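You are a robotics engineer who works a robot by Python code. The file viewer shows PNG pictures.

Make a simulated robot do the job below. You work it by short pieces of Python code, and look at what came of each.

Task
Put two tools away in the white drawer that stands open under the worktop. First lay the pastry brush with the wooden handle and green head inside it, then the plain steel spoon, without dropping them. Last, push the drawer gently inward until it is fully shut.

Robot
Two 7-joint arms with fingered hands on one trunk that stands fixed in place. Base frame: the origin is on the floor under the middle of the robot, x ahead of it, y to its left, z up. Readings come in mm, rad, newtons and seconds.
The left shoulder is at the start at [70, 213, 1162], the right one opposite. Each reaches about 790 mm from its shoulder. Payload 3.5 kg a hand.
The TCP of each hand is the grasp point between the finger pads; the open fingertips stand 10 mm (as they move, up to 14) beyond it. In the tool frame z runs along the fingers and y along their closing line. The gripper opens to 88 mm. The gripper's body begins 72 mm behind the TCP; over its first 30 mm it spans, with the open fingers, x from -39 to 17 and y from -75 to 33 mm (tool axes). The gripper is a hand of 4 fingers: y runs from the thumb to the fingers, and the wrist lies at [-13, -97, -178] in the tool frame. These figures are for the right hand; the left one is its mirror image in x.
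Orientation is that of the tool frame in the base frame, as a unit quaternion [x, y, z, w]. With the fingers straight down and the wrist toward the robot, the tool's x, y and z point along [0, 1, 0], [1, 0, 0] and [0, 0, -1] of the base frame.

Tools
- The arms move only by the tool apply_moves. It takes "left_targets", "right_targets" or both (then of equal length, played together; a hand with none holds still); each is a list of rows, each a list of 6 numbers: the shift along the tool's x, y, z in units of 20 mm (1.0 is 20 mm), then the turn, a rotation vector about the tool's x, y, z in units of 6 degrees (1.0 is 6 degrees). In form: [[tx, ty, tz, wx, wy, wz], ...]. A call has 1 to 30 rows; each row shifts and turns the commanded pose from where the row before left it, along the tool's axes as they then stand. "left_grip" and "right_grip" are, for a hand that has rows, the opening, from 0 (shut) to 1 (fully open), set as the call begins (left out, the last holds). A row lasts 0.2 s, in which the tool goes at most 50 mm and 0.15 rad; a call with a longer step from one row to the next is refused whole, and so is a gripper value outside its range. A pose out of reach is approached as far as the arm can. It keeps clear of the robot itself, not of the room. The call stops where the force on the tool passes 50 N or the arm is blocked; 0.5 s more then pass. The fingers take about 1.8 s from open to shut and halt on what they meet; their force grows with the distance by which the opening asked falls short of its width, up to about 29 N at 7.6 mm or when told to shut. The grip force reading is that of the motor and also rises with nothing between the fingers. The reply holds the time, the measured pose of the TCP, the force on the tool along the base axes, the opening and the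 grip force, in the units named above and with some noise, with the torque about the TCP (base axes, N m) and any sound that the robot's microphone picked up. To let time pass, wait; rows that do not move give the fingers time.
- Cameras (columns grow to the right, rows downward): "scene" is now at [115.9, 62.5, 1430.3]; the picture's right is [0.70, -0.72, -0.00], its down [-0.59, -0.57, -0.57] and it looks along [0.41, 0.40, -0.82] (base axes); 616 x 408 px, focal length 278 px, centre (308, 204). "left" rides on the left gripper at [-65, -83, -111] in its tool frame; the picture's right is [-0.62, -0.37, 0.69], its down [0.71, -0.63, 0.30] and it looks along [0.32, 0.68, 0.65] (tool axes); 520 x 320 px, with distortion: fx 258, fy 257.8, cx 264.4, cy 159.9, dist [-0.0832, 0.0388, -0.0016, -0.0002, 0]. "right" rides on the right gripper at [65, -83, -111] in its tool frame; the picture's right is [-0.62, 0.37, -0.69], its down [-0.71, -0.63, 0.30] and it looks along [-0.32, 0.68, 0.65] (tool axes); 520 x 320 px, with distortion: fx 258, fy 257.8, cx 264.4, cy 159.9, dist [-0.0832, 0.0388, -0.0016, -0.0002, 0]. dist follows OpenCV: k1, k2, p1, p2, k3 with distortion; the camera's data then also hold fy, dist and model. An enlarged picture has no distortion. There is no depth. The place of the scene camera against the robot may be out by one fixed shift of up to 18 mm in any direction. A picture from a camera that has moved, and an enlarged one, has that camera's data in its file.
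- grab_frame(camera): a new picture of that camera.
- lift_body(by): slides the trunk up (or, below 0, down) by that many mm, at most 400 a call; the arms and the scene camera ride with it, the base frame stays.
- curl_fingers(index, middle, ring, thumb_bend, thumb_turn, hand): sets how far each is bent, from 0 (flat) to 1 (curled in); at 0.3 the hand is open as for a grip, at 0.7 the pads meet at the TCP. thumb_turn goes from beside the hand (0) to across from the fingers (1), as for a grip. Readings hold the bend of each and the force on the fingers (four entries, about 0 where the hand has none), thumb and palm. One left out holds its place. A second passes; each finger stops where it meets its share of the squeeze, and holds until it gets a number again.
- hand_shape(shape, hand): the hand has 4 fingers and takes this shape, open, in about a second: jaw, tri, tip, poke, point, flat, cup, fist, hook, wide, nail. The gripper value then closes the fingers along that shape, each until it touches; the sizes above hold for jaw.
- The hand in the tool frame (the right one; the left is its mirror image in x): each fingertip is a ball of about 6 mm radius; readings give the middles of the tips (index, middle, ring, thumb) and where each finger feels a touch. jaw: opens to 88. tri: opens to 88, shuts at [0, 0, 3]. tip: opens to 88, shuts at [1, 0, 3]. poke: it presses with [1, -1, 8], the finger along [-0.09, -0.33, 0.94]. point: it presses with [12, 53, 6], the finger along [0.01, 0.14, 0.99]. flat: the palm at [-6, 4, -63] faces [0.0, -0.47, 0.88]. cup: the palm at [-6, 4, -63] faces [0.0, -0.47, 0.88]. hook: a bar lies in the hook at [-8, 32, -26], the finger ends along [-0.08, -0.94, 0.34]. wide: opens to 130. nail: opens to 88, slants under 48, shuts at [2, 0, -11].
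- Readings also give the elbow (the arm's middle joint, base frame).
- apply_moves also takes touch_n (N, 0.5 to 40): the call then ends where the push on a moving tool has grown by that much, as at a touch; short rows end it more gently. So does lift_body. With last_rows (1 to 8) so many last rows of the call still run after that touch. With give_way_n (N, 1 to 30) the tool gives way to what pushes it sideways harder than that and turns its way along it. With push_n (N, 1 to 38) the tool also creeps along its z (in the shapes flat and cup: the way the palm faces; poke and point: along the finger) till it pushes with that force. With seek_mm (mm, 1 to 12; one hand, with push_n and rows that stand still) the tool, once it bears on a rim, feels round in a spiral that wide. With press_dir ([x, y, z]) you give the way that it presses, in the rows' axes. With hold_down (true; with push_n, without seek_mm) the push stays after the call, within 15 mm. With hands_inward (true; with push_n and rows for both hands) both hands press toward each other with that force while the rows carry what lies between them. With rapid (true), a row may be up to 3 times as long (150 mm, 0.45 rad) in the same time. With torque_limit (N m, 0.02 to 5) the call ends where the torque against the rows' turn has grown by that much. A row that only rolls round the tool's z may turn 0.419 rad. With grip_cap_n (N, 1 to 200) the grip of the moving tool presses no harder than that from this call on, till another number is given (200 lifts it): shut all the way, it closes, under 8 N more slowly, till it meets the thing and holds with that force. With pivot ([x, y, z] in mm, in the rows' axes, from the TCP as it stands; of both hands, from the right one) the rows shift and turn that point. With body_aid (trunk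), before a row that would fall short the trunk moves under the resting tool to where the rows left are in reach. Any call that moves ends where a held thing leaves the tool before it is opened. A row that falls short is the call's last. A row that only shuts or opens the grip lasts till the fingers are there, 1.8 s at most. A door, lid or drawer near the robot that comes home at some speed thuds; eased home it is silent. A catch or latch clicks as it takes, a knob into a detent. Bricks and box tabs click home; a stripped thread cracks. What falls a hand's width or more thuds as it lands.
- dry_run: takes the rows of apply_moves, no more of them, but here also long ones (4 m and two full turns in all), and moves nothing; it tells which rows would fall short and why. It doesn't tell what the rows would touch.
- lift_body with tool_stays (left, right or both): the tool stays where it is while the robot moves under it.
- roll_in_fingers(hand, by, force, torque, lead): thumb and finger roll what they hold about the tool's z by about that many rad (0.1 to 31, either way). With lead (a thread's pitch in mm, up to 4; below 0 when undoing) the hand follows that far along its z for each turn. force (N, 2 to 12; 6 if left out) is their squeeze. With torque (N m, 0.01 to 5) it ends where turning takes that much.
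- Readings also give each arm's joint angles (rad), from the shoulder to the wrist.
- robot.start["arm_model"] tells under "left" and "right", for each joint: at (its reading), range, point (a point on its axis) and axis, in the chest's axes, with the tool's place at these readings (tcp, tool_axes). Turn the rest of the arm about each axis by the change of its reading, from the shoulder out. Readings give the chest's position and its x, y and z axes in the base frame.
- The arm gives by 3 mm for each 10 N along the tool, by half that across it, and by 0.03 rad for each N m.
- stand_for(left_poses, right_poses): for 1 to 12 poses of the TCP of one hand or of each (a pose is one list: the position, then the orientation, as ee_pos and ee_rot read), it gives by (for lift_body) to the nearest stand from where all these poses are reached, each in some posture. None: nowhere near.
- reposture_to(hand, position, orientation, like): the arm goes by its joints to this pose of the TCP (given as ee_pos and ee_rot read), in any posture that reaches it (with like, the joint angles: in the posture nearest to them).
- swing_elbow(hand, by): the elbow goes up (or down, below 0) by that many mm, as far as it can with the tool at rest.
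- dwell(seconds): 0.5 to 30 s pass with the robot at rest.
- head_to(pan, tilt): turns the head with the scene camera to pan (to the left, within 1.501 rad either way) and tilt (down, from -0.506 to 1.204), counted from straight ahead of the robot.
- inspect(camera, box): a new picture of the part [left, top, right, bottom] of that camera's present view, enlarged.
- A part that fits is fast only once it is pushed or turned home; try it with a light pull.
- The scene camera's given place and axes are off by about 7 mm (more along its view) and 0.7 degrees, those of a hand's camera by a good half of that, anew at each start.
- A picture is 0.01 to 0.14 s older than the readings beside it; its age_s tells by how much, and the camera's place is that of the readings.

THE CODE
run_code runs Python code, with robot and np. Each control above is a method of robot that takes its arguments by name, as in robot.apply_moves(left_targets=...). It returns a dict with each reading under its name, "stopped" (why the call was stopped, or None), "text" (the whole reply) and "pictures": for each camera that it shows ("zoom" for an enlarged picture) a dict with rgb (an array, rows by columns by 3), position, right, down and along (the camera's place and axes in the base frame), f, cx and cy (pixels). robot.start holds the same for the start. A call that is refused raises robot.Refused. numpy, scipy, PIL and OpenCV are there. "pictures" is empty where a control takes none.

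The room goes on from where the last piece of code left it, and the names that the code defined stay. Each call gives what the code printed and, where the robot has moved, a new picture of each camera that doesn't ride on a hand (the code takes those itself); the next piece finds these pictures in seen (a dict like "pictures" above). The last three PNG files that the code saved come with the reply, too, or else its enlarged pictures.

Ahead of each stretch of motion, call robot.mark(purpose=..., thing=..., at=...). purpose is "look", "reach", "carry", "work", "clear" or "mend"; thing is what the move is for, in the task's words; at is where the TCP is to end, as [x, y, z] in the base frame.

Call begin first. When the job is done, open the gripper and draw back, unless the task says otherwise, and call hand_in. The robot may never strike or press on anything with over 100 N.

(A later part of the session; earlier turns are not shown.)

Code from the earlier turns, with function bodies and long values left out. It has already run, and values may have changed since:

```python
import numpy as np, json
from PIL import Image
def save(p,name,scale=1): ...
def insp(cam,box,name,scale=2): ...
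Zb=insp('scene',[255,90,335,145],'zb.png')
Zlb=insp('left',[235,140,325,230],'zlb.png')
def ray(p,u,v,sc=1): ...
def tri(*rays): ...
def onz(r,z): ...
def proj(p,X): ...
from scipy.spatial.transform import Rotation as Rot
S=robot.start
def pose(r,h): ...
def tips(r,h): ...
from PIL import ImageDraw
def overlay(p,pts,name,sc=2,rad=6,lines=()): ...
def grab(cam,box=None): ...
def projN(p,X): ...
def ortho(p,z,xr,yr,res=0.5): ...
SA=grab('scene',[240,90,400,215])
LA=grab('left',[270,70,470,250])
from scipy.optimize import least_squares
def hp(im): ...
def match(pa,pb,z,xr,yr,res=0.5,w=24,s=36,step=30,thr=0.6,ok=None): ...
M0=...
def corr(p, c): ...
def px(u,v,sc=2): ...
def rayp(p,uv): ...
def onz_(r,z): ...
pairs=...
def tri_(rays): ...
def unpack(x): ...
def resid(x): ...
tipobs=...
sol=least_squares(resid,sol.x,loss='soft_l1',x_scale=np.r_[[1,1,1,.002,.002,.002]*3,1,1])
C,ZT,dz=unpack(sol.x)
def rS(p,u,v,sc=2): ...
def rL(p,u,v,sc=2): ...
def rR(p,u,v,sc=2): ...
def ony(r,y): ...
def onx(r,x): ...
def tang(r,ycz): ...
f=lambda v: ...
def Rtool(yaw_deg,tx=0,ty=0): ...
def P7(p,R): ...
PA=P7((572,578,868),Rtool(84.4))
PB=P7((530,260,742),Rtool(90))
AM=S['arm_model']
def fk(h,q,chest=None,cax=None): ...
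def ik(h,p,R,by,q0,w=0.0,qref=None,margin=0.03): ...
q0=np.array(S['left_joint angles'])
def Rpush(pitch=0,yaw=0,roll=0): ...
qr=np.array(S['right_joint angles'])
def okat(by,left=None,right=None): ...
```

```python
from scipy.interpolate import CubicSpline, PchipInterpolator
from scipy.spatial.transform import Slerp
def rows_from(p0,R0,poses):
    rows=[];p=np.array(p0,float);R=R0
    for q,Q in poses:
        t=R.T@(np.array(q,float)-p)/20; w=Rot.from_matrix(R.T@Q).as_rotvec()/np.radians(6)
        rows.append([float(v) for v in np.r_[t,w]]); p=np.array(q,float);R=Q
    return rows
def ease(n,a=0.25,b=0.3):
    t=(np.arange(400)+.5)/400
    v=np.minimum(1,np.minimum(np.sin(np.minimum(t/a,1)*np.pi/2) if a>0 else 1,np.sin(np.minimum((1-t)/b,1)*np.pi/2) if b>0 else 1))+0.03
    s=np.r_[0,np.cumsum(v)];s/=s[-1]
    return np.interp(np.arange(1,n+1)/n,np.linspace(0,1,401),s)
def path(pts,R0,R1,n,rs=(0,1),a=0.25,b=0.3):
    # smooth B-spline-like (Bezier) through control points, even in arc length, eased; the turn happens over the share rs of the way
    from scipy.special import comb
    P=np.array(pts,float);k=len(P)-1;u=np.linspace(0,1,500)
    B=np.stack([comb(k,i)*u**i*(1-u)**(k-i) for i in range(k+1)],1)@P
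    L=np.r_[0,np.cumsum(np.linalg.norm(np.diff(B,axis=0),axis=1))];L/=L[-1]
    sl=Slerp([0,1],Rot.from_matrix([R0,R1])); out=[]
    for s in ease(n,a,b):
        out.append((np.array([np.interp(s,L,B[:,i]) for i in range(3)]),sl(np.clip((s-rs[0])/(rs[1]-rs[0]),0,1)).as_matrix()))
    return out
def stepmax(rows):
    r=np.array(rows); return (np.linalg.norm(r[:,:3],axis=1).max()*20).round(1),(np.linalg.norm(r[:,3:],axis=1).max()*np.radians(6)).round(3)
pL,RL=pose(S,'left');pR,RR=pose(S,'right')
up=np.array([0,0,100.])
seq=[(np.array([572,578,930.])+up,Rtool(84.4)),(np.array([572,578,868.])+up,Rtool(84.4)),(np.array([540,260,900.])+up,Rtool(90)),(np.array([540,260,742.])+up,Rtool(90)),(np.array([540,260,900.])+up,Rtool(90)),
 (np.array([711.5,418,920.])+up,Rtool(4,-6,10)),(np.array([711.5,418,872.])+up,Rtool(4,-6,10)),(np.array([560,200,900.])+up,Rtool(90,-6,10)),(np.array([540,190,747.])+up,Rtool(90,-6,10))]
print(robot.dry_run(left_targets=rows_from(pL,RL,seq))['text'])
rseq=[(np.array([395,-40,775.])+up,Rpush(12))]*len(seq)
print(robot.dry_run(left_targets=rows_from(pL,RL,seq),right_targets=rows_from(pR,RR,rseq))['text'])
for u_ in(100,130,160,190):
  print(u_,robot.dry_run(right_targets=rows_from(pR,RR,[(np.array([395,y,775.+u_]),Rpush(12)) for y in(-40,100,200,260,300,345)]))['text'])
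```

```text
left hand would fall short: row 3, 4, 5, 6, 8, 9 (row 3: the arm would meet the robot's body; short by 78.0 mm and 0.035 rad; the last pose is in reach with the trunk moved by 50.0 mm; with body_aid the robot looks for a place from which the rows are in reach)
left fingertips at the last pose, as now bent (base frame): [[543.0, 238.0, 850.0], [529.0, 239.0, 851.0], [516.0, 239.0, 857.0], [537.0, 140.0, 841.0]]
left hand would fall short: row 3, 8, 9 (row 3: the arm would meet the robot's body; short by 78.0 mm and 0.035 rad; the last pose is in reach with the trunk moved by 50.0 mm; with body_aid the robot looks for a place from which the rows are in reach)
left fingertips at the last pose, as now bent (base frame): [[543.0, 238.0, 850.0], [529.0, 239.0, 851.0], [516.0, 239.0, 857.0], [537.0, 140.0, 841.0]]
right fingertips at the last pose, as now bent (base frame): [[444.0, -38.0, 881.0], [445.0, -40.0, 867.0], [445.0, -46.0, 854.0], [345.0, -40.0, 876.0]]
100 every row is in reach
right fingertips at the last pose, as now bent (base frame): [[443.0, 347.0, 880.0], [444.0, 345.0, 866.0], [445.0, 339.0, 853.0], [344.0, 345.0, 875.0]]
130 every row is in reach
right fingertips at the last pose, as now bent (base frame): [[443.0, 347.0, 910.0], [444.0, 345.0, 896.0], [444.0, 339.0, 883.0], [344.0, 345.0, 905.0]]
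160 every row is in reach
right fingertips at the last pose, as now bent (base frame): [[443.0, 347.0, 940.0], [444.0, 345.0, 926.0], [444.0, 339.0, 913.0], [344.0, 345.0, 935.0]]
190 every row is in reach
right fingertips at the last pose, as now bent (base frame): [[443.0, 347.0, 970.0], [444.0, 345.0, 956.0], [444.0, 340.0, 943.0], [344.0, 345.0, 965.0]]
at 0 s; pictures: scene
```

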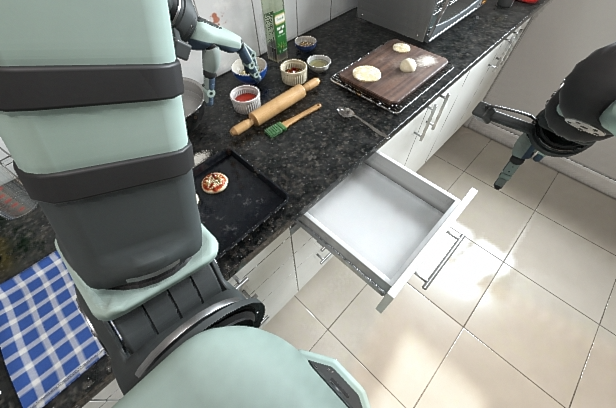

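```python
def brief(r,hs=('left','right')):
    print('stopped:',r['stopped'],'clock',r.get('clock'))
    for h in hs:
        print(h,'pos',r[h+'_ee_pos'],'rot',r[h+'_ee_rot'],'F',r[h+'_ft_force'],'w',r[h+'_grip_width'],'gf',r[h+'_gripper_force'])
        print('   bend',r[h+'_bend'],'ff',r[h+'_finger forces'],'tips',r[h+'_fingertips'])
        print('   q',r[h+'_joint angles'],'elbow',r[h+'_elbow'])
    print('chest',r['chest position'])
robot.mark(purpose='reach',thing='pastry brush',at=[572,578,868])
r=robot.hand_shape(shape='tri',hand='left')
r=robot.lift_body(by=-130)
brief(r)
pL,RL=pose(r,'left');pR,RR=pose(r,'right')
RA=Rtool(84.4); RP=Rpush(12)
lp=path([pL,(480,540,1010),(572,576,985),(572,576,930)],RL,RA,16,rs=(0,0.92))
rp=path([pR,(500,-55,915),(395,-45,780)],RR,RP,16)
lr=rows_from(pL,RL,lp); rr=rows_from(pR,RR,rp); print(stepmax(lr),stepmax(rr))
print(robot.dry_run(left_targets=lr,right_targets=rr)['text'])
```

```text
stopped: None clock 3.0
left pos [334.5, 452.2, 1010.6] rot [0.707, 0.707, 0.0, 0.0] F [0.4, 0.4, -0.5] w 86.2 gf 0.1
   bend [0.31, 0.3, 0.95, 0.3, 0.97] ff [0.1, 0.1, 0.0, 0.1, 0.0, 0.0] tips [[-6.6, 48.8, 1.5], [7.2, 49.8, 3.0], [21.0, -5.8, -45.5], [-0.1, -50.0, 0.9]]
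   q [2.836, -0.002, -1.396, 2.068, -1.108, -0.459, -0.548] elbow [165.0, 241.8, 1311.8]
right pos [573.2, 33.8, 938.2] rot [0.707, 0.707, 0.0, 0.0] F [1.0, 0.2, -0.5] w 87.7 gf 0.1
   bend [0.3, 0.3, 0.3, 0.3, 0.97] ff [0.1, 0.0, 0.0, 0.1, 0.1, 0.0] tips [[5.3, 48.6, 2.6], [-9.5, 49.4, 3.5], [-22.2, 50.4, 0.2], [-0.5, -50.4, 1.6]]
   q [2.354, -0.133, 0.883, 1.381, 0.895, -0.258, -0.016] elbow [288.1, -151.1, 1224.0]
chest [3.1, 1.2, 1032.4]
(np.float64(23.2), np.float64(0.124)) (np.float64(20.4), np.float64(0.106))
every row is in reach
left fingertips at the last pose, as now bent (base frame): [[583.0, 622.0, 929.0], [569.0, 625.0, 928.0], [550.0, 570.0, 977.0], [566.0, 525.0, 930.0]]
right fingertips at the last pose, as now bent (base frame): [[443.0, -43.0, 785.0], [444.0, -45.0, 771.0], [444.0, -50.0, 758.0], [344.0, -45.0, 780.0]]
at 3 s; pictures: scene
```

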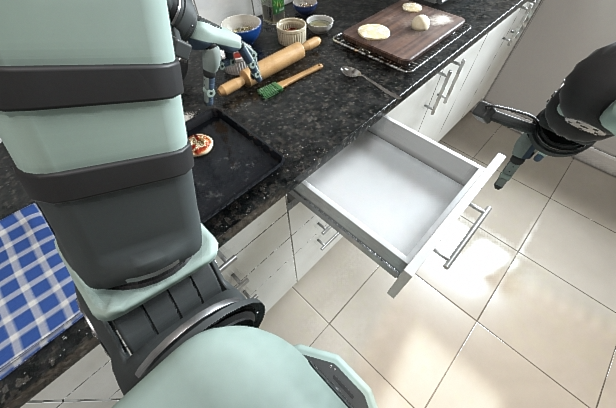

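```python
S1=r; SA1=grab('scene',[240,55,400,180]); LA1=grab('left',[270,40,470,250]); L1=grab('left'); R1=grab('right')
robot.mark(purpose='reach',thing='pastry brush',at=[572,577,868])
r=robot.apply_moves(left_targets=lr,right_targets=rr,left_grip=0.39,right_grip=0.0)
brief(r); S2=r
L2=grab('left'); save(L2,'l.png',2)
SC=grab('scene'); u=proj(SC,[572,578,890]); print(u)
SA2=grab('scene',[int(u[0]-70),int(u[1]-50),int(u[0]+70),int(u[1]+45)]); save(SA2,'s.png',2)
R2=grab('right'); save(R2,'r.png',2)
```

```text
stopped: None clock 7.4
left pos [573.5, 575.6, 930.5] rot [0.051, 0.999, -0.001, 0.0] F [0.8, 0.3, -0.6] w 34.7 gf 0.0
   bend [0.54, 0.55, 0.95, 0.54, 1.0] ff [0.0, 0.0, 0.1, 0.0, 0.0, 0.1] tips [[-6.9, 22.8, 3.3], [7.0, 23.2, 3.0], [21.0, -5.8, -45.5], [-0.1, -24.3, 1.5]]
   q [2.08, 0.19, -0.906, 0.908, -0.274, -0.867, 1.197] elbow [327.0, 292.1, 1159.0]
right pos [395.1, -44.5, 780.2] rot [0.55, 0.551, 0.444, -0.444] F [0.0, -0.1, 0.3] w 0.0 gf 29.1
   bend [0.72, 0.71, 0.71, 0.74, 1.0] ff [0.0, 0.1, 0.1, 0.1, 0.1, 0.0] tips [[5.9, -2.5, 1.6], [-7.2, 1.6, 2.7], [-24.0, 3.5, -0.6], [-1.0, 0.2, -0.5]]
   q [1.333, 0.958, 0.726, 2.178, -0.794, 0.145, -0.763] elbow [244.3, -442.2, 964.8]
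chest [3.0, 1.3, 1031.3]
[287.68496132  76.69564691]
at 8 s; pictures: scene, l.png, s.png, r.png
```

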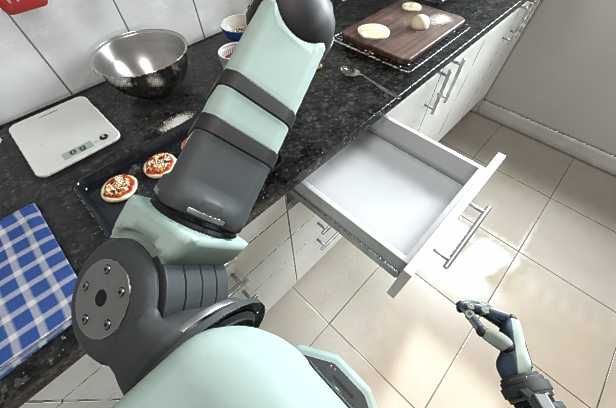

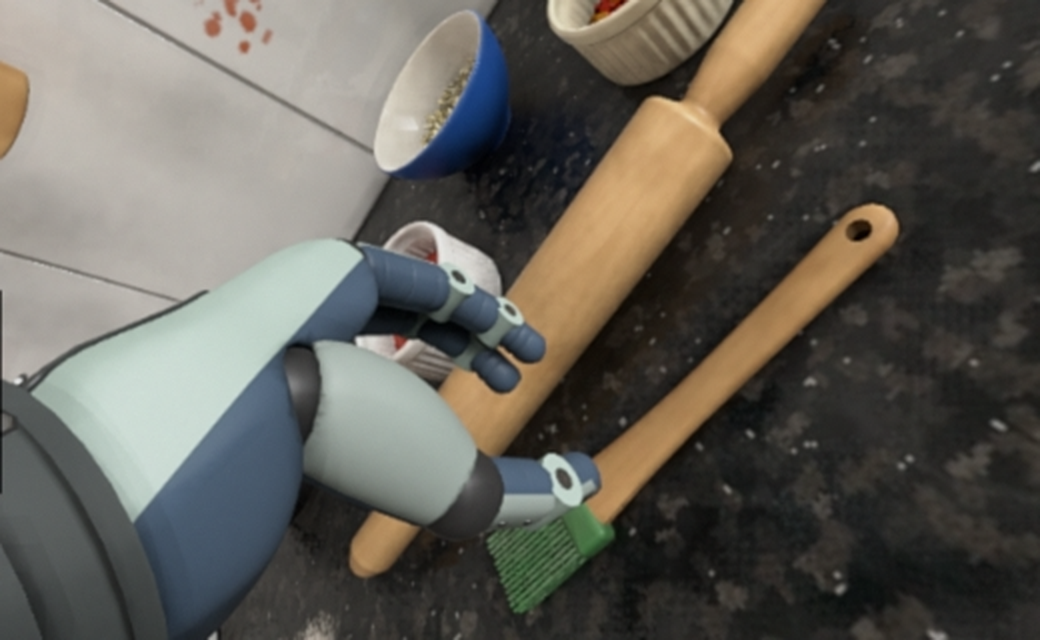

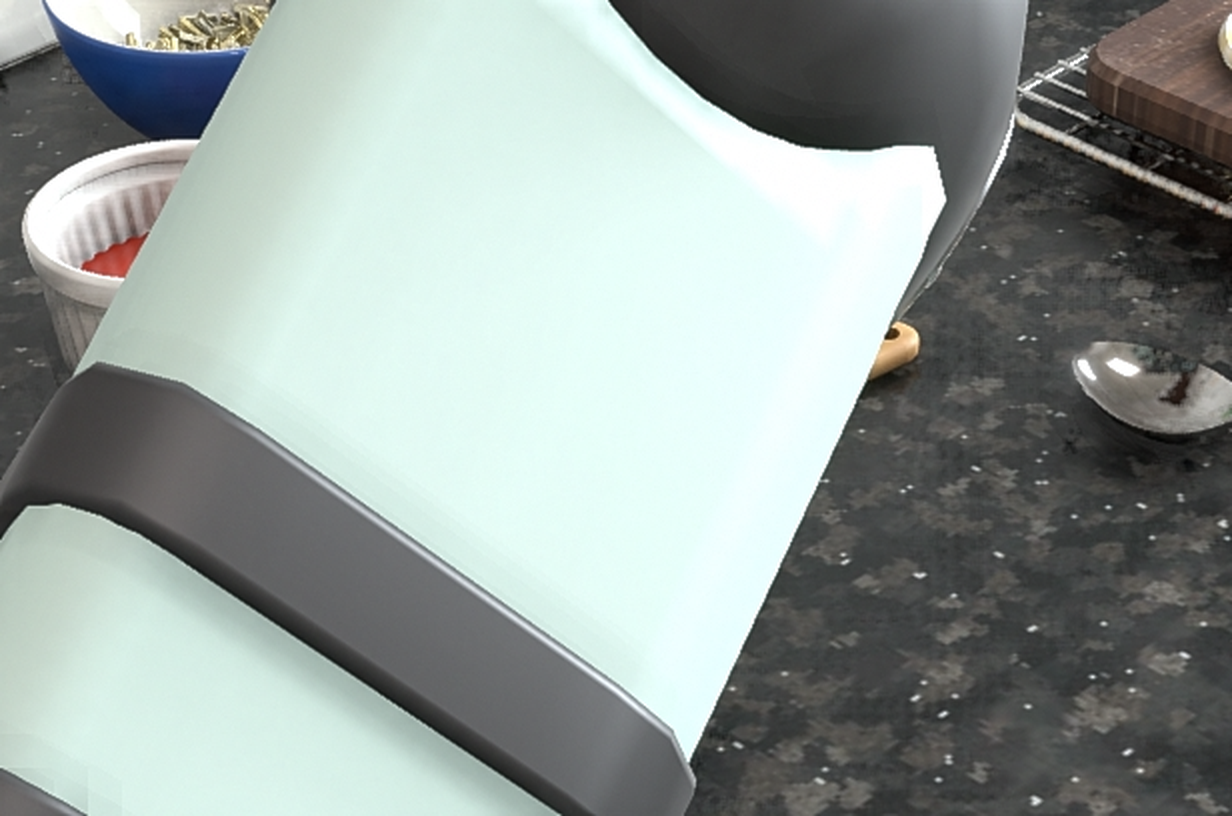

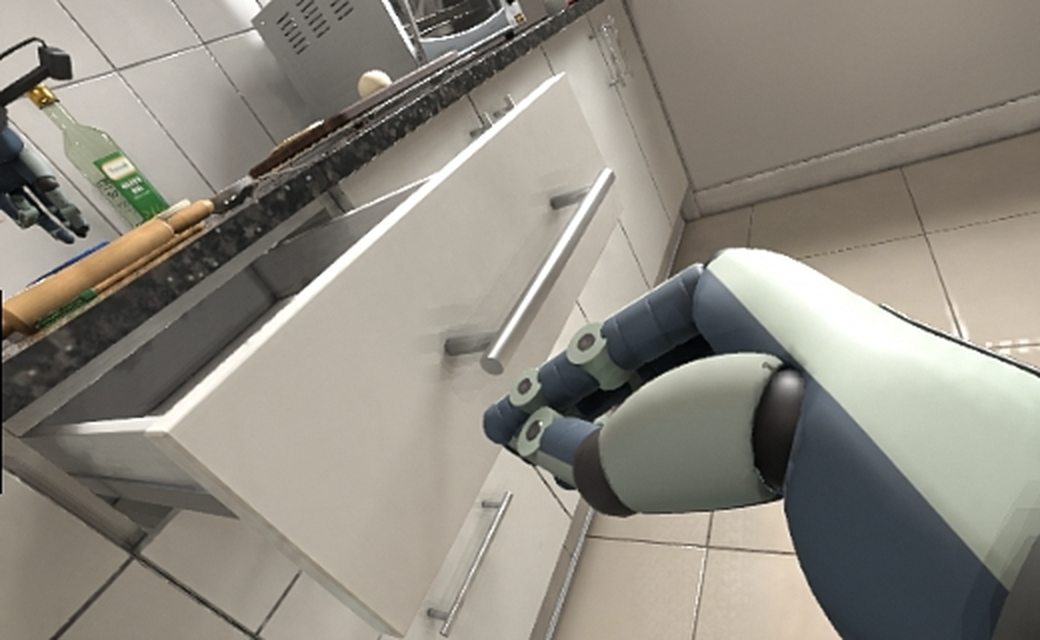

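```python
LA2=grab('left',[230,60,520,320]); ZB2=grab('left',[235,150,385,315]); ZF2=grab('left',[170,110,320,280])
okb=lambda X:X[1]>348 and not(X[1]>545 and 470<X[0]<710) and not(685<X[0]<745 and X[1]<530) and X[0]<745
def mk(a,ca,b,cb,xr,yr,ok=okb,**k):
    M=match(corr(a,C[ca]),corr(b,C[cb]),ZT,xr,yr,ok=ok,**k); print(len(M),np.round(np.median([m[3]-m[2] for m in M],0),1) if M else None); return (a,ca,b,cb,M)
sets=[(SA,'scene',LA,'left',M0[::3])]
for a,ca,b,cb in((SA1,'scene',LA1,'left'),(LA,'left',LA1,'left'),(SA,'scene',LA2,'left'),(LA1,'left',LA2,'left')):
    s_=mk(a,ca,b,cb,(440,780),(330,640),s=20); M=s_[4]; sets.append(s_[:4]+(M[::max(1,len(M)//50)],))
overlay(corr(ZF2,C['left']),tips(S2,'left'),'t.png'); save(ZB2,'zb2.png',2)
ZR2=grab('right',[0,80,130,190]); overlay(corr(ZR2,C['right']),tips(S2,'left'),'zr2.png')
```

```text
162 [-0.4 -1.   0. ]
183 [ 0.1 -0.5  0. ]
32 [-6.6 -0.3  0. ]
16 [-7.2 -0.1  0. ]
at 8 s; pictures: t.png, zb2.png, zr2.png
```

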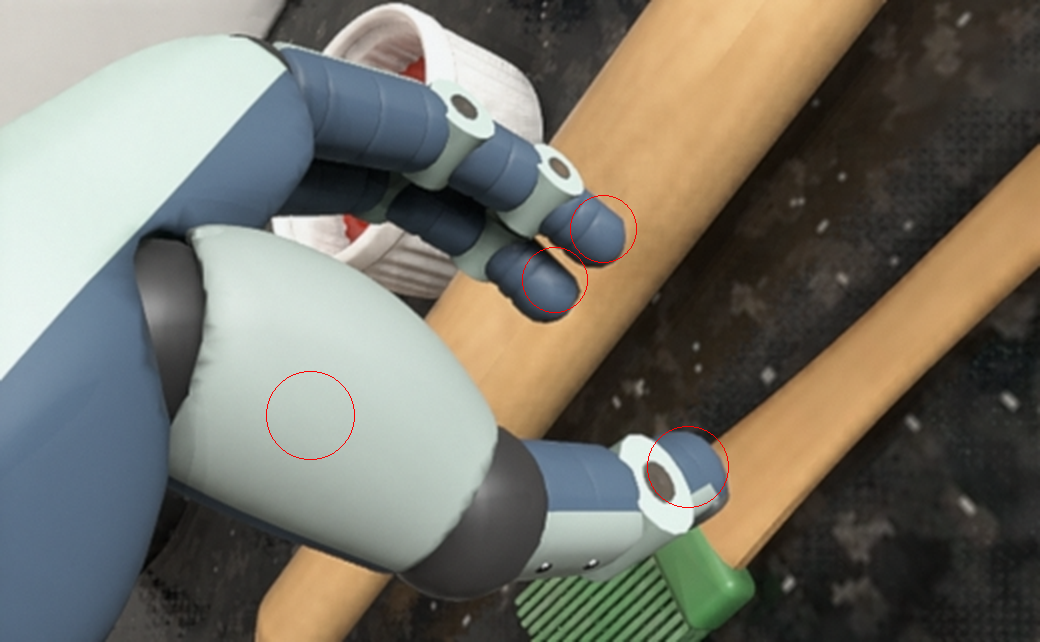

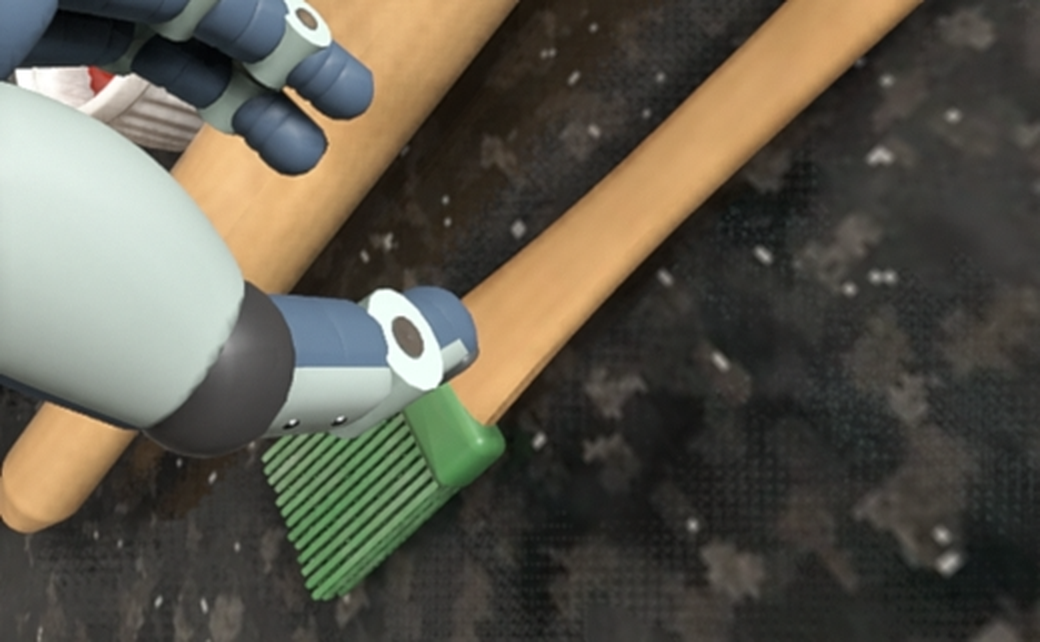

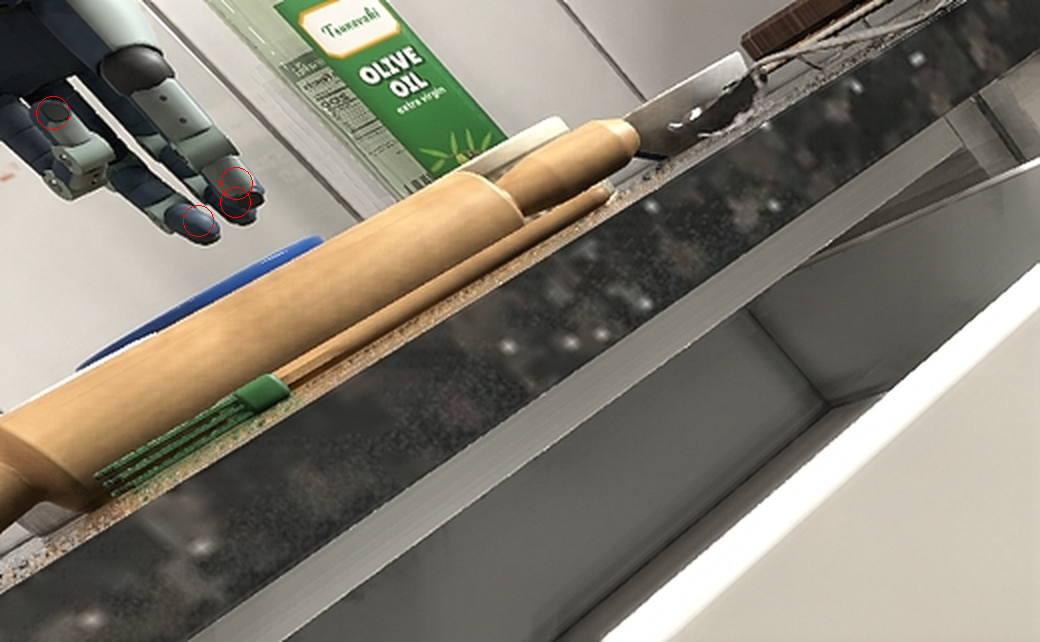

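```python
T2=tips(S2,'left')
tipobs2=list(tipobs)+[('left',ZF2,px(594,233),T2[0]),('left',ZF2,px(545,288),T2[1]),('left',ZF2,px(688,474),T2[3]),('right',ZR2,px(199,224),T2[1])]
pairs2=list(pairs); pairs2[0]=pairs[0]+[('left',L2,px(859,230))]
def vkey(cam,p): return (cam,)+tuple(np.round(np.array(p['position'])/8).astype(int))
def fit(sets,tipobs,pairs,x_init=None,zprior=None):
    views=[]
    def vid(cam,p):
        for i,(c,pos,al) in enumerate(views):
            if c==cam and np.linalg.norm(pos-p['position'])<3 and np.linalg.norm(al-p['along'])<0.01: return i
        views.append((cam,np.array(p['position']),np.array(p['along']))); return len(views)-1
    def camrays(p,uv):
        return np.array([np.linalg.solve(np.stack([p['right'],p['down'],p['along']],1),rayp(p,u)[1]) for u in uv])
    SS=[(a,ca,vid(ca,a),camrays(a,[m[0] for m in M]),b,cb,vid(cb,b),camrays(b,[m[1] for m in M])) for a,ca,b,cb,M in sets if len(M)]
    TT=[(cam,p,vid(cam,p),camrays(p,[uv]),X) for cam,p,uv,X in tipobs]
    PP=[[(cam,p,vid(cam,p),camrays(p,[uv])) for cam,p,uv in pr] for pr in pairs]
    nv=len(views)
    def rays(x,cam,p,v,c):
        C,_,_=unpack(x); q=corr(p,C[cam]+x[20+6*v:26+6*v]); return q['position'],c@np.stack([q['right'],q['down'],q['along']],0)
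    def res(x):
        C,z,dz=unpack(x); r=[C['scene'][:3]/12,C['scene'][3:]/0.008]
        for h in('left','right'): r+=[C[h][:3]/3,C[h][3:]/0.006]
        r.append([dz/2])
        if zprior: r.append([(z-zprior[0])/zprior[1]])
        V=x[20:].reshape(-1,6); r+=[(V[:,:3]/0.7).ravel(),(V[:,3:]/0.0015).ravel()]
        for a,ca,va,da,b,cb,vb,db in SS:
            o1,d1=rays(x,ca,a,va,da);o2,d2=rays(x,cb,b,vb,db)
            r.append(((o1+d1*((z-o1[2])/d1[:,2:]))-(o2+d2*((z-o2[2])/d2[:,2:])))[:,:2].ravel()/0.6)
        for cam,p,v,c,X in TT:
            o,d=rays(x,cam,p,v,c); r.append(np.cross(X+np.array([0,0,dz])-o,d[0])/1.5)
        for pr in PP:
            rs=[(o,d[0]) for o,d in (rays(x,*k) for k in pr)]; X=tri_(rs)
            for o,d in rs: r.append(np.cross(X-o,d)/1.2)
        return np.concatenate(r)
    x0=np.r_[x_init[:20],np.zeros(6*nv)]
    s=least_squares(res,x0,loss='soft_l1',x_scale=np.r_[[1,1,1,.002,.002,.002]*3,1,1,[1,1,1,.002,.002,.002]*nv],max_nfev=30)
    def cc(cam,p):
        C,_,_=unpack(s.x); c=C[cam].copy()
        for i,(k,pos,al) in enumerate(views):
            if k==cam and np.linalg.norm(pos-p['position'])<3 and np.linalg.norm(al-p['along'])<0.01: c=c+s.x[20+6*i:26+6*i];break
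        return corr(p,c)
    C,z,dz=unpack(s.x); print({k:np.r_[v[:3],np.degrees(v[3:])].round(2) for k,v in C.items()},'z',z,'dz',dz,'cost',s.cost,len(s.fun))
    V=s.x[20:].reshape(-1,6); print(np.c_[V[:,:3],np.degrees(V[:,3:])].round(2)); print('sd z',np.sqrt(np.linalg.inv(s.jac.T@s.jac)[18,18]))
    return s,cc
sol2,cc=fit(sets,tipobs2,pairs2,sol.x)
C,ZT,dz=unpack(sol2.x)
rS=lambda p,u,v,sc=2: ray(cc('scene',p),u,v,sc)
rL=lambda p,u,v,sc=2: ray(cc('left',p),u,v,sc)
rR=lambda p,u,v,sc=2: ray(cc('right',p),u,v,sc)
print('hole',tri(rS(Zb,959,223),rL(Zlb,386,67),rL(L2,859,230)))
print('ferr b',tri(rS(Zb,490,552),rL(Zlb,580,365),rL(ZB2,490,432)))
# finger joints in the tool frame (side face of the index at x=-7-6)
p2,R2_=pose(S2,'left')
for nm,uv in(('PIP',(464,106)),('DIP',(559,167))):
    o,d=rL(ZF2,*uv); o=R2_.T@(o-p2); d=R2_.T@d; print(nm,onx((o,d),-13.5))
oa=ortho(cc('left',LA2),ZT+7,(460,720),(520,680),0.25); ob=ortho(cc('left',Zlb),ZT+7,(460,720),(520,680),0.25)
im=Image.fromarray(np.vstack([oa,ob])); d=ImageDraw.Draw(im)
for k in(0,640):
    for x in range(460,720,20): d.line([((x-460)*4,k),((x-460)*4,k+640)],fill=(0,120,255)); d.text(((x-460)*4+2,k+2),str(x),fill=(255,255,0))
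    for y in range(520,680,20): d.line([(0,k+(680-y)*4),(1040,k+(680-y)*4)],fill=(0,120,255)); d.text((2,k+(680-y)*4-12),str(y),fill=(255,255,0))
im.save('o.png')
```

```text
{'scene': array([ 5.19,  6.93,  7.72, -0.24, -0.55,  0.34]), 'left': array([ 2.44, -1.15, -6.75, -0.15,  0.15,  0.41]), 'right': array([-2.32, -3.92,  4.27,  0.16,  0.04,  0.03])} z 861.5184325687319 dz 0.7350651476742387 cost 26.997420901108498 624
[[ 0.09 -0.02  0.12 -0.01 -0.01  0.02]
 [ 0.33  0.34 -0.36  0.02 -0.01 -0.02]
 [-0.07  0.04 -0.1   0.   -0.   -0.01]
 [-0.36 -0.07  0.3  -0.06  0.01  0.01]
 [ 0.13 -0.32 -0.11  0.02  0.01  0.02]
 [-0.13 -0.02  0.13 -0.01 -0.   -0.01]
 [ 0.03 -0.11  0.01  0.02  0.01  0.02]]
sd z 1.943997145371984
hole (array([677.3, 565.5, 869.2]), [0.3, 0.4, 0.2])
ferr b (array([536.6, 562.5, 868.2]), [0.8, 0.8, 0.3])
PIP [-13.5  36.  -28.3]
DIP [-13.5  28.8  -9.5]
at 8 s; pictures: o.png
```

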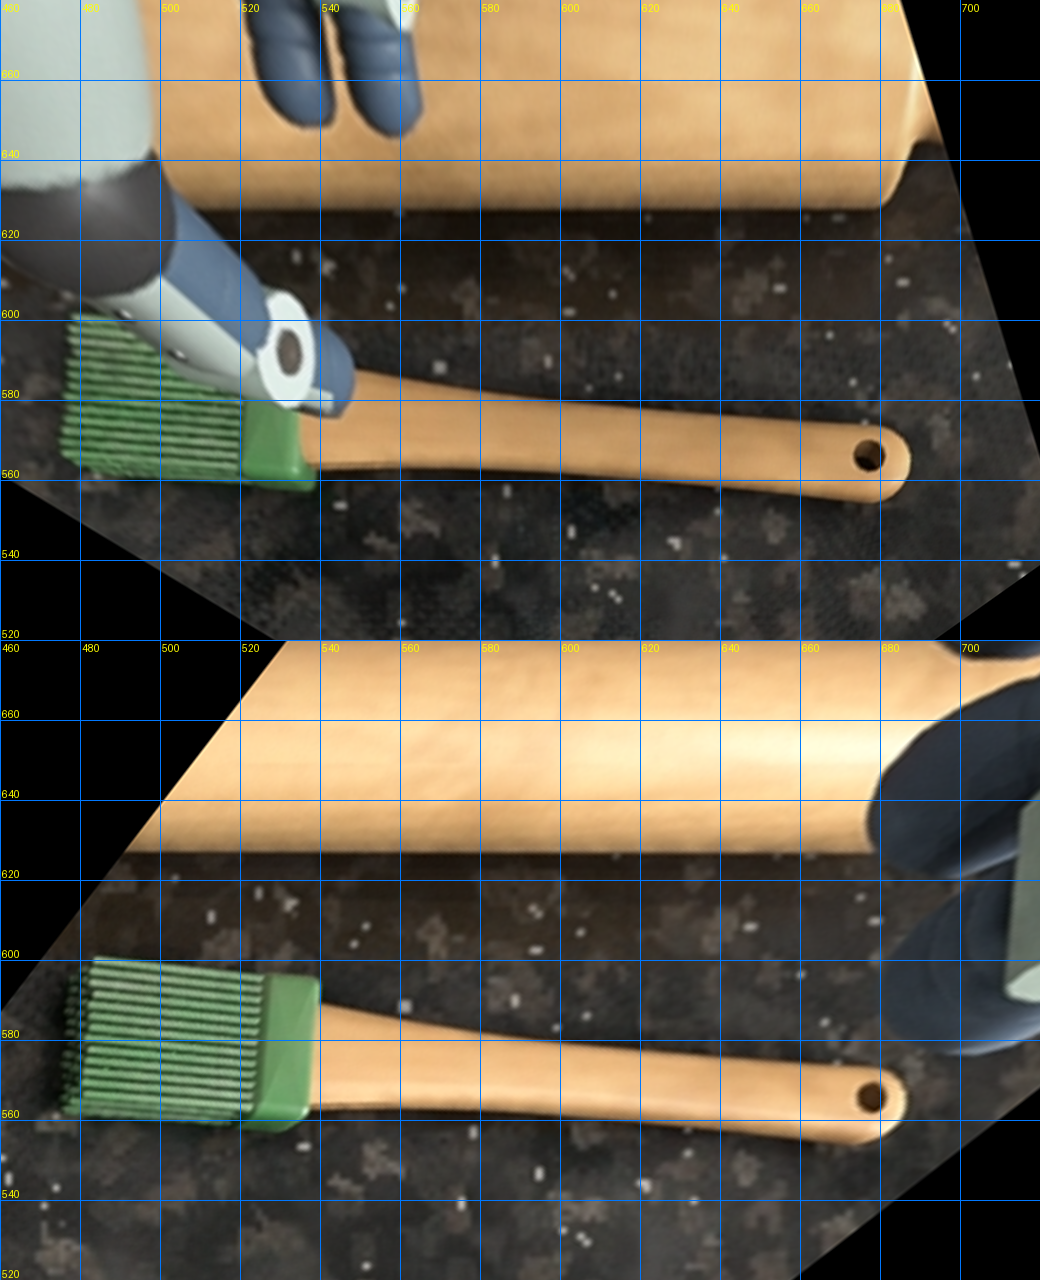

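```python
pL,RL=pose(r,'left'); RA=Rtool(85)
lp=path([pL,(568,574,915),(568,574,900),(568,574,879)],RL,RA,6,a=0.3,b=0.5)
r=robot.apply_moves(left_targets=rows_from(pL,RL,lp)); brief(r,['left'])
r=robot.apply_moves(left_targets=[[0,0,0.06,0,0,0]]*12,touch_n=2.0); brief(r,['left']); S3=r
print(r['text'][:300])
L3=grab('left',[170,90,400,300]); overlay(corr(L3,C['left']),tips(r,'left')[[0,1,3]],'l.png')
ZR3=grab('right',[10,120,80,175]); save(ZR3,'r.png',2)
```

```text
stopped: None clock 9.7
left pos [566.0, 572.9, 879.5] rot [0.042, 0.999, 0.002, 0.002] F [-0.1, 0.2, -0.4] w 34.7 gf 0.1
   bend [0.54, 0.55, 0.95, 0.54, 1.0] ff [0.0, 0.0, 0.0, 0.1, 0.0, 0.0] tips [[-6.9, 22.8, 3.3], [7.0, 23.2, 3.0], [21.0, -5.8, -45.5], [-0.1, -24.3, 1.5]]
   q [2.019, 0.155, -0.883, 1.021, -0.229, -0.74, 1.229] elbow [340.0, 281.2, 1138.5]
chest [3.1, 1.2, 1031.3]
stopped: stopped in row 11 (left hand): the force on the tool changed by as much as was asked; the commanded pose now lies on the row's line, as far along as the tool got clock 12.4
left pos [565.5, 574.0, 870.6] rot [0.042, 0.999, 0.002, 0.002] F [-0.2, 0.7, 0.6] w 34.7 gf 0.0
   bend [0.54, 0.55, 0.95, 0.54, 1.0] ff [0.2, 0.0, 0.0, 0.1, 0.1, 0.0] tips [[-6.9, 22.8, 3.3], [7.0, 23.2, 3.0], [21.0, -5.8, -45.5], [-0.1, -24.3, 1.5]]
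   q [2.004, 0.159, -0.874, 1.025, -0.22, -0.723, 1.232] elbow [340.2, 282.8, 1134.8]
chest [3.0, 1.2, 1031.3]
clock: 12.4
left_ee_pos: [565.5, 574.0, 870.6]
left_ee_rot: [0.042, 0.999, 0.002, 0.002]
left_ft_force: [-0.2, 0.7, 0.6]
left_ft_torque: [0.04, 0.0, -0.02]
left_grip_width: 34.7
left_gripper_force: 0.0
left_shape: tri
left_bend: [0.54, 0.55, 0.95, 0.54, 1.0]
left_finger forces: [0.2, 0.0, 0.0, 0.1,
at 12 s; pictures: scene, l.png, r.png
```

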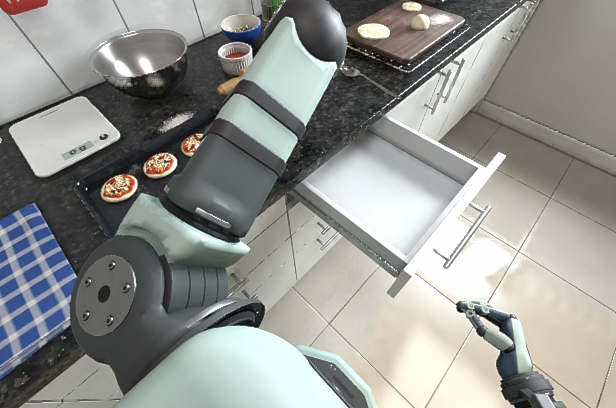

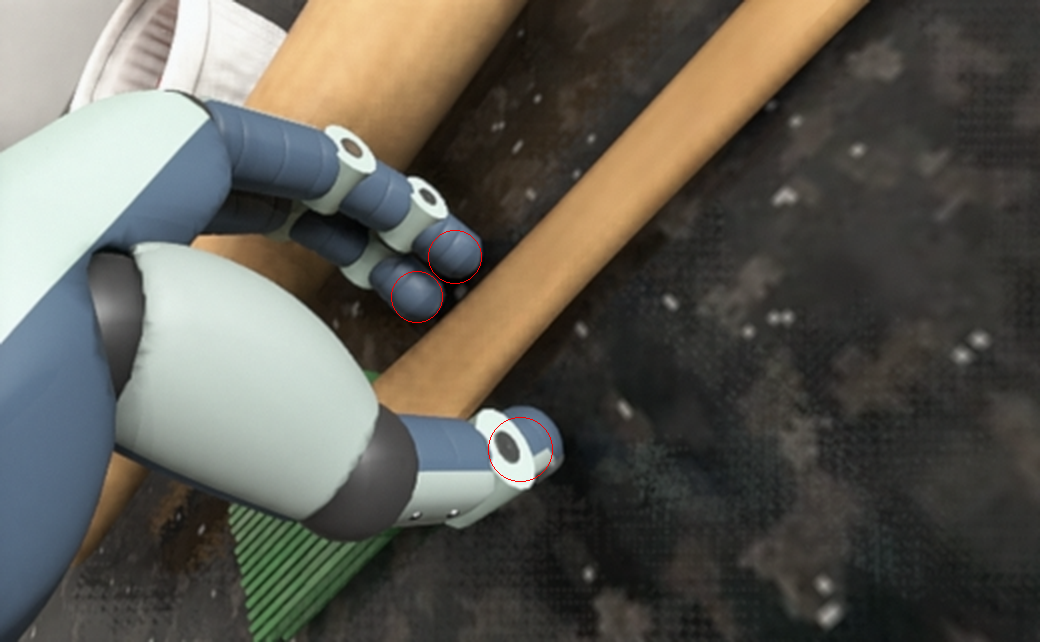

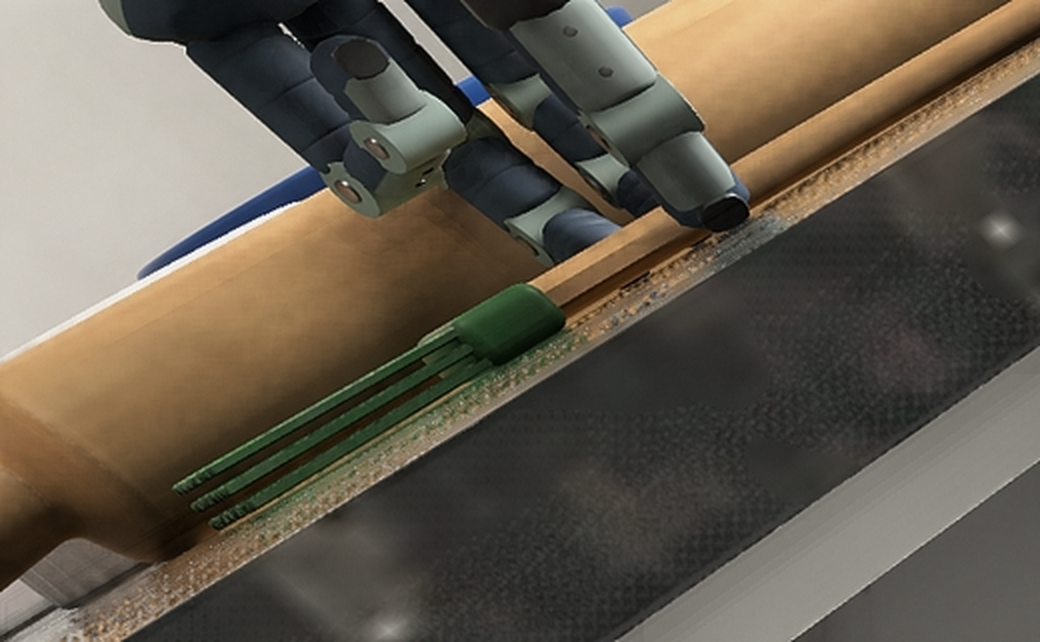

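```python
r=robot.apply_moves(left_targets=[[0,0,0,0,0,0]],left_grip=0.0,grip_cap_n=12,push_n=1.5); brief(r,['left']); S4=r
print([ (k,v) for k,v in r.items() if 'touch' in k or 'sound' in k])
L4=grab('left',[170,90,400,300]); overlay(corr(L4,C['left']),tips(r,'left')[[0,1,3]],'l.png'); LF4=grab('left')
ZR4=grab('right',[10,120,80,175]); save(ZR4,'r.png',2)
```

```text
stopped: None clock 13.3
left pos [566.3, 572.2, 871.1] rot [0.042, 0.999, 0.002, 0.002] F [0.9, 0.4, 2.9] w 16.8 gf 2.4
   bend [0.63, 0.62, 0.95, 0.6, 1.0] ff [1.9, 1.0, 0.0, 0.1, 2.8, 0.0] tips [[-6.7, 13.5, 3.8], [7.1, 13.6, 4.5], [21.0, -5.8, -45.5], [-0.3, -17.7, 2.6]]
   q [2.002, 0.159, -0.873, 1.021, -0.22, -0.724, 1.232] elbow [340.2, 282.8, 1134.8]
chest [2.7, 0.8, 1031.3]
[('left_touch', [[-5.6, 11.2, 7.3], [7.3, 9.5, 5.0], None, [-0.5, -16.8, 6.2]])]
at 13 s; pictures: scene, l.png, r.png
```

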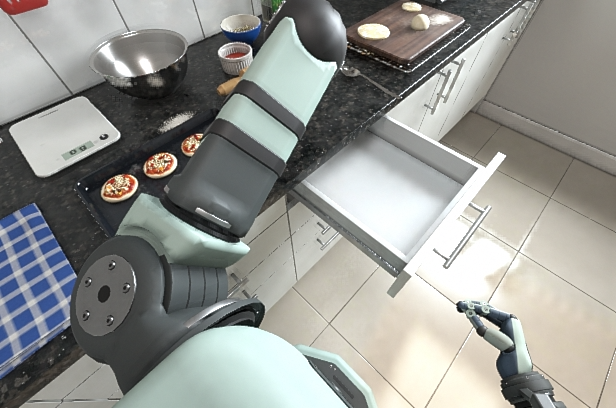

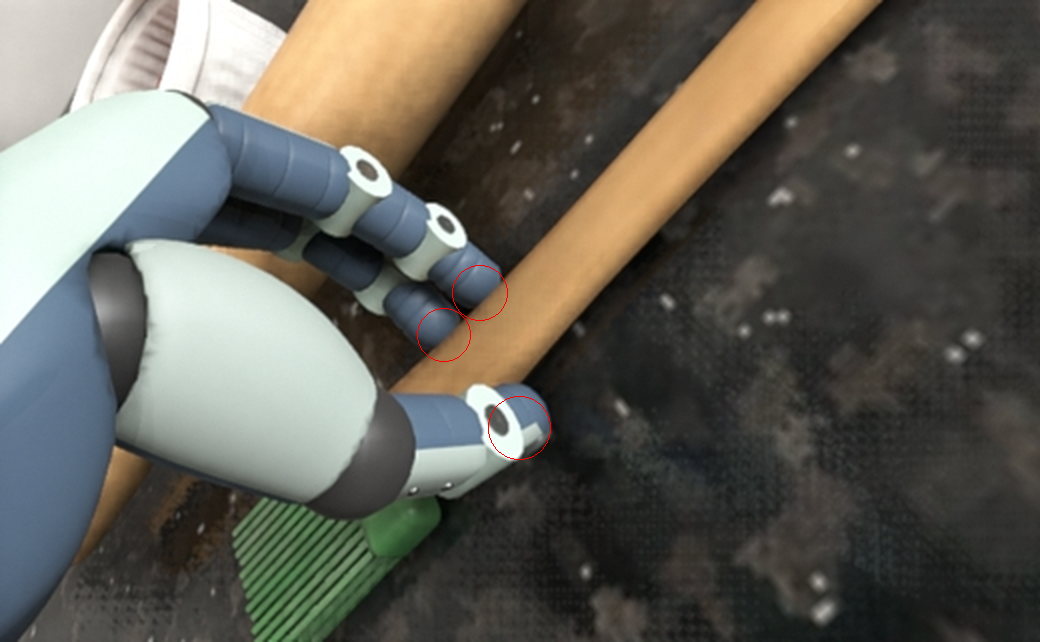

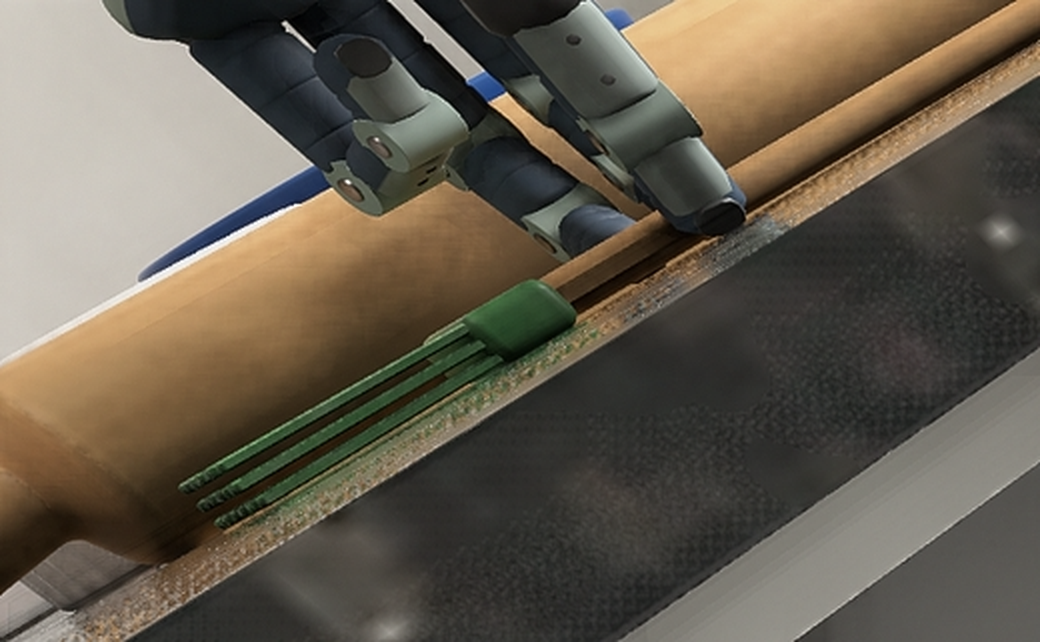

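```python
robot.mark(purpose='carry',thing='pastry brush',at=[545,262,742])
r=robot.apply_moves(left_targets=[[0,0,-d/20,0,0,0] for d in(0,0,2,5,8,8,6)]); brief(r,['left']); S5=r
print([ (k,v) for k,v in r.items() if 'touch' in k or 'sound' in k])
LF5=grab('left'); Image.fromarray(np.vstack([LF4['rgb'],LF5['rgb']])).resize((1040,1280),Image.LANCZOS).save('l.png')
ZR5=grab('right',[0,90,110,180]); save(ZR5,'r.png',2)
```

```text
stopped: None clock 15.3
left pos [564.0, 571.1, 897.2] rot [0.042, 0.999, 0.002, 0.002] F [0.2, -0.2, -0.7] w 16.4 gf 12.0
   bend [0.64, 0.64, 1.0, 0.6, 1.0] ff [5.1, 5.4, 0.1, 0.1, 10.4, 0.1] tips [[-8.1, 12.1, 3.2], [8.0, 13.6, 3.2], [21.0, -4.8, -55.5], [0.3, -16.1, 2.3]]
   q [2.054, 0.152, -0.888, 1.021, -0.227, -0.768, 1.208] elbow [332.9, 279.8, 1149.9]
chest [3.1, 1.3, 1031.3]
[('left_touch', [[-6.0, 7.9, 2.8], [7.7, 10.3, 2.7], None, [0.3, -11.2, 3.4]])]
at 15 s; pictures: scene, l.png, r.png
```

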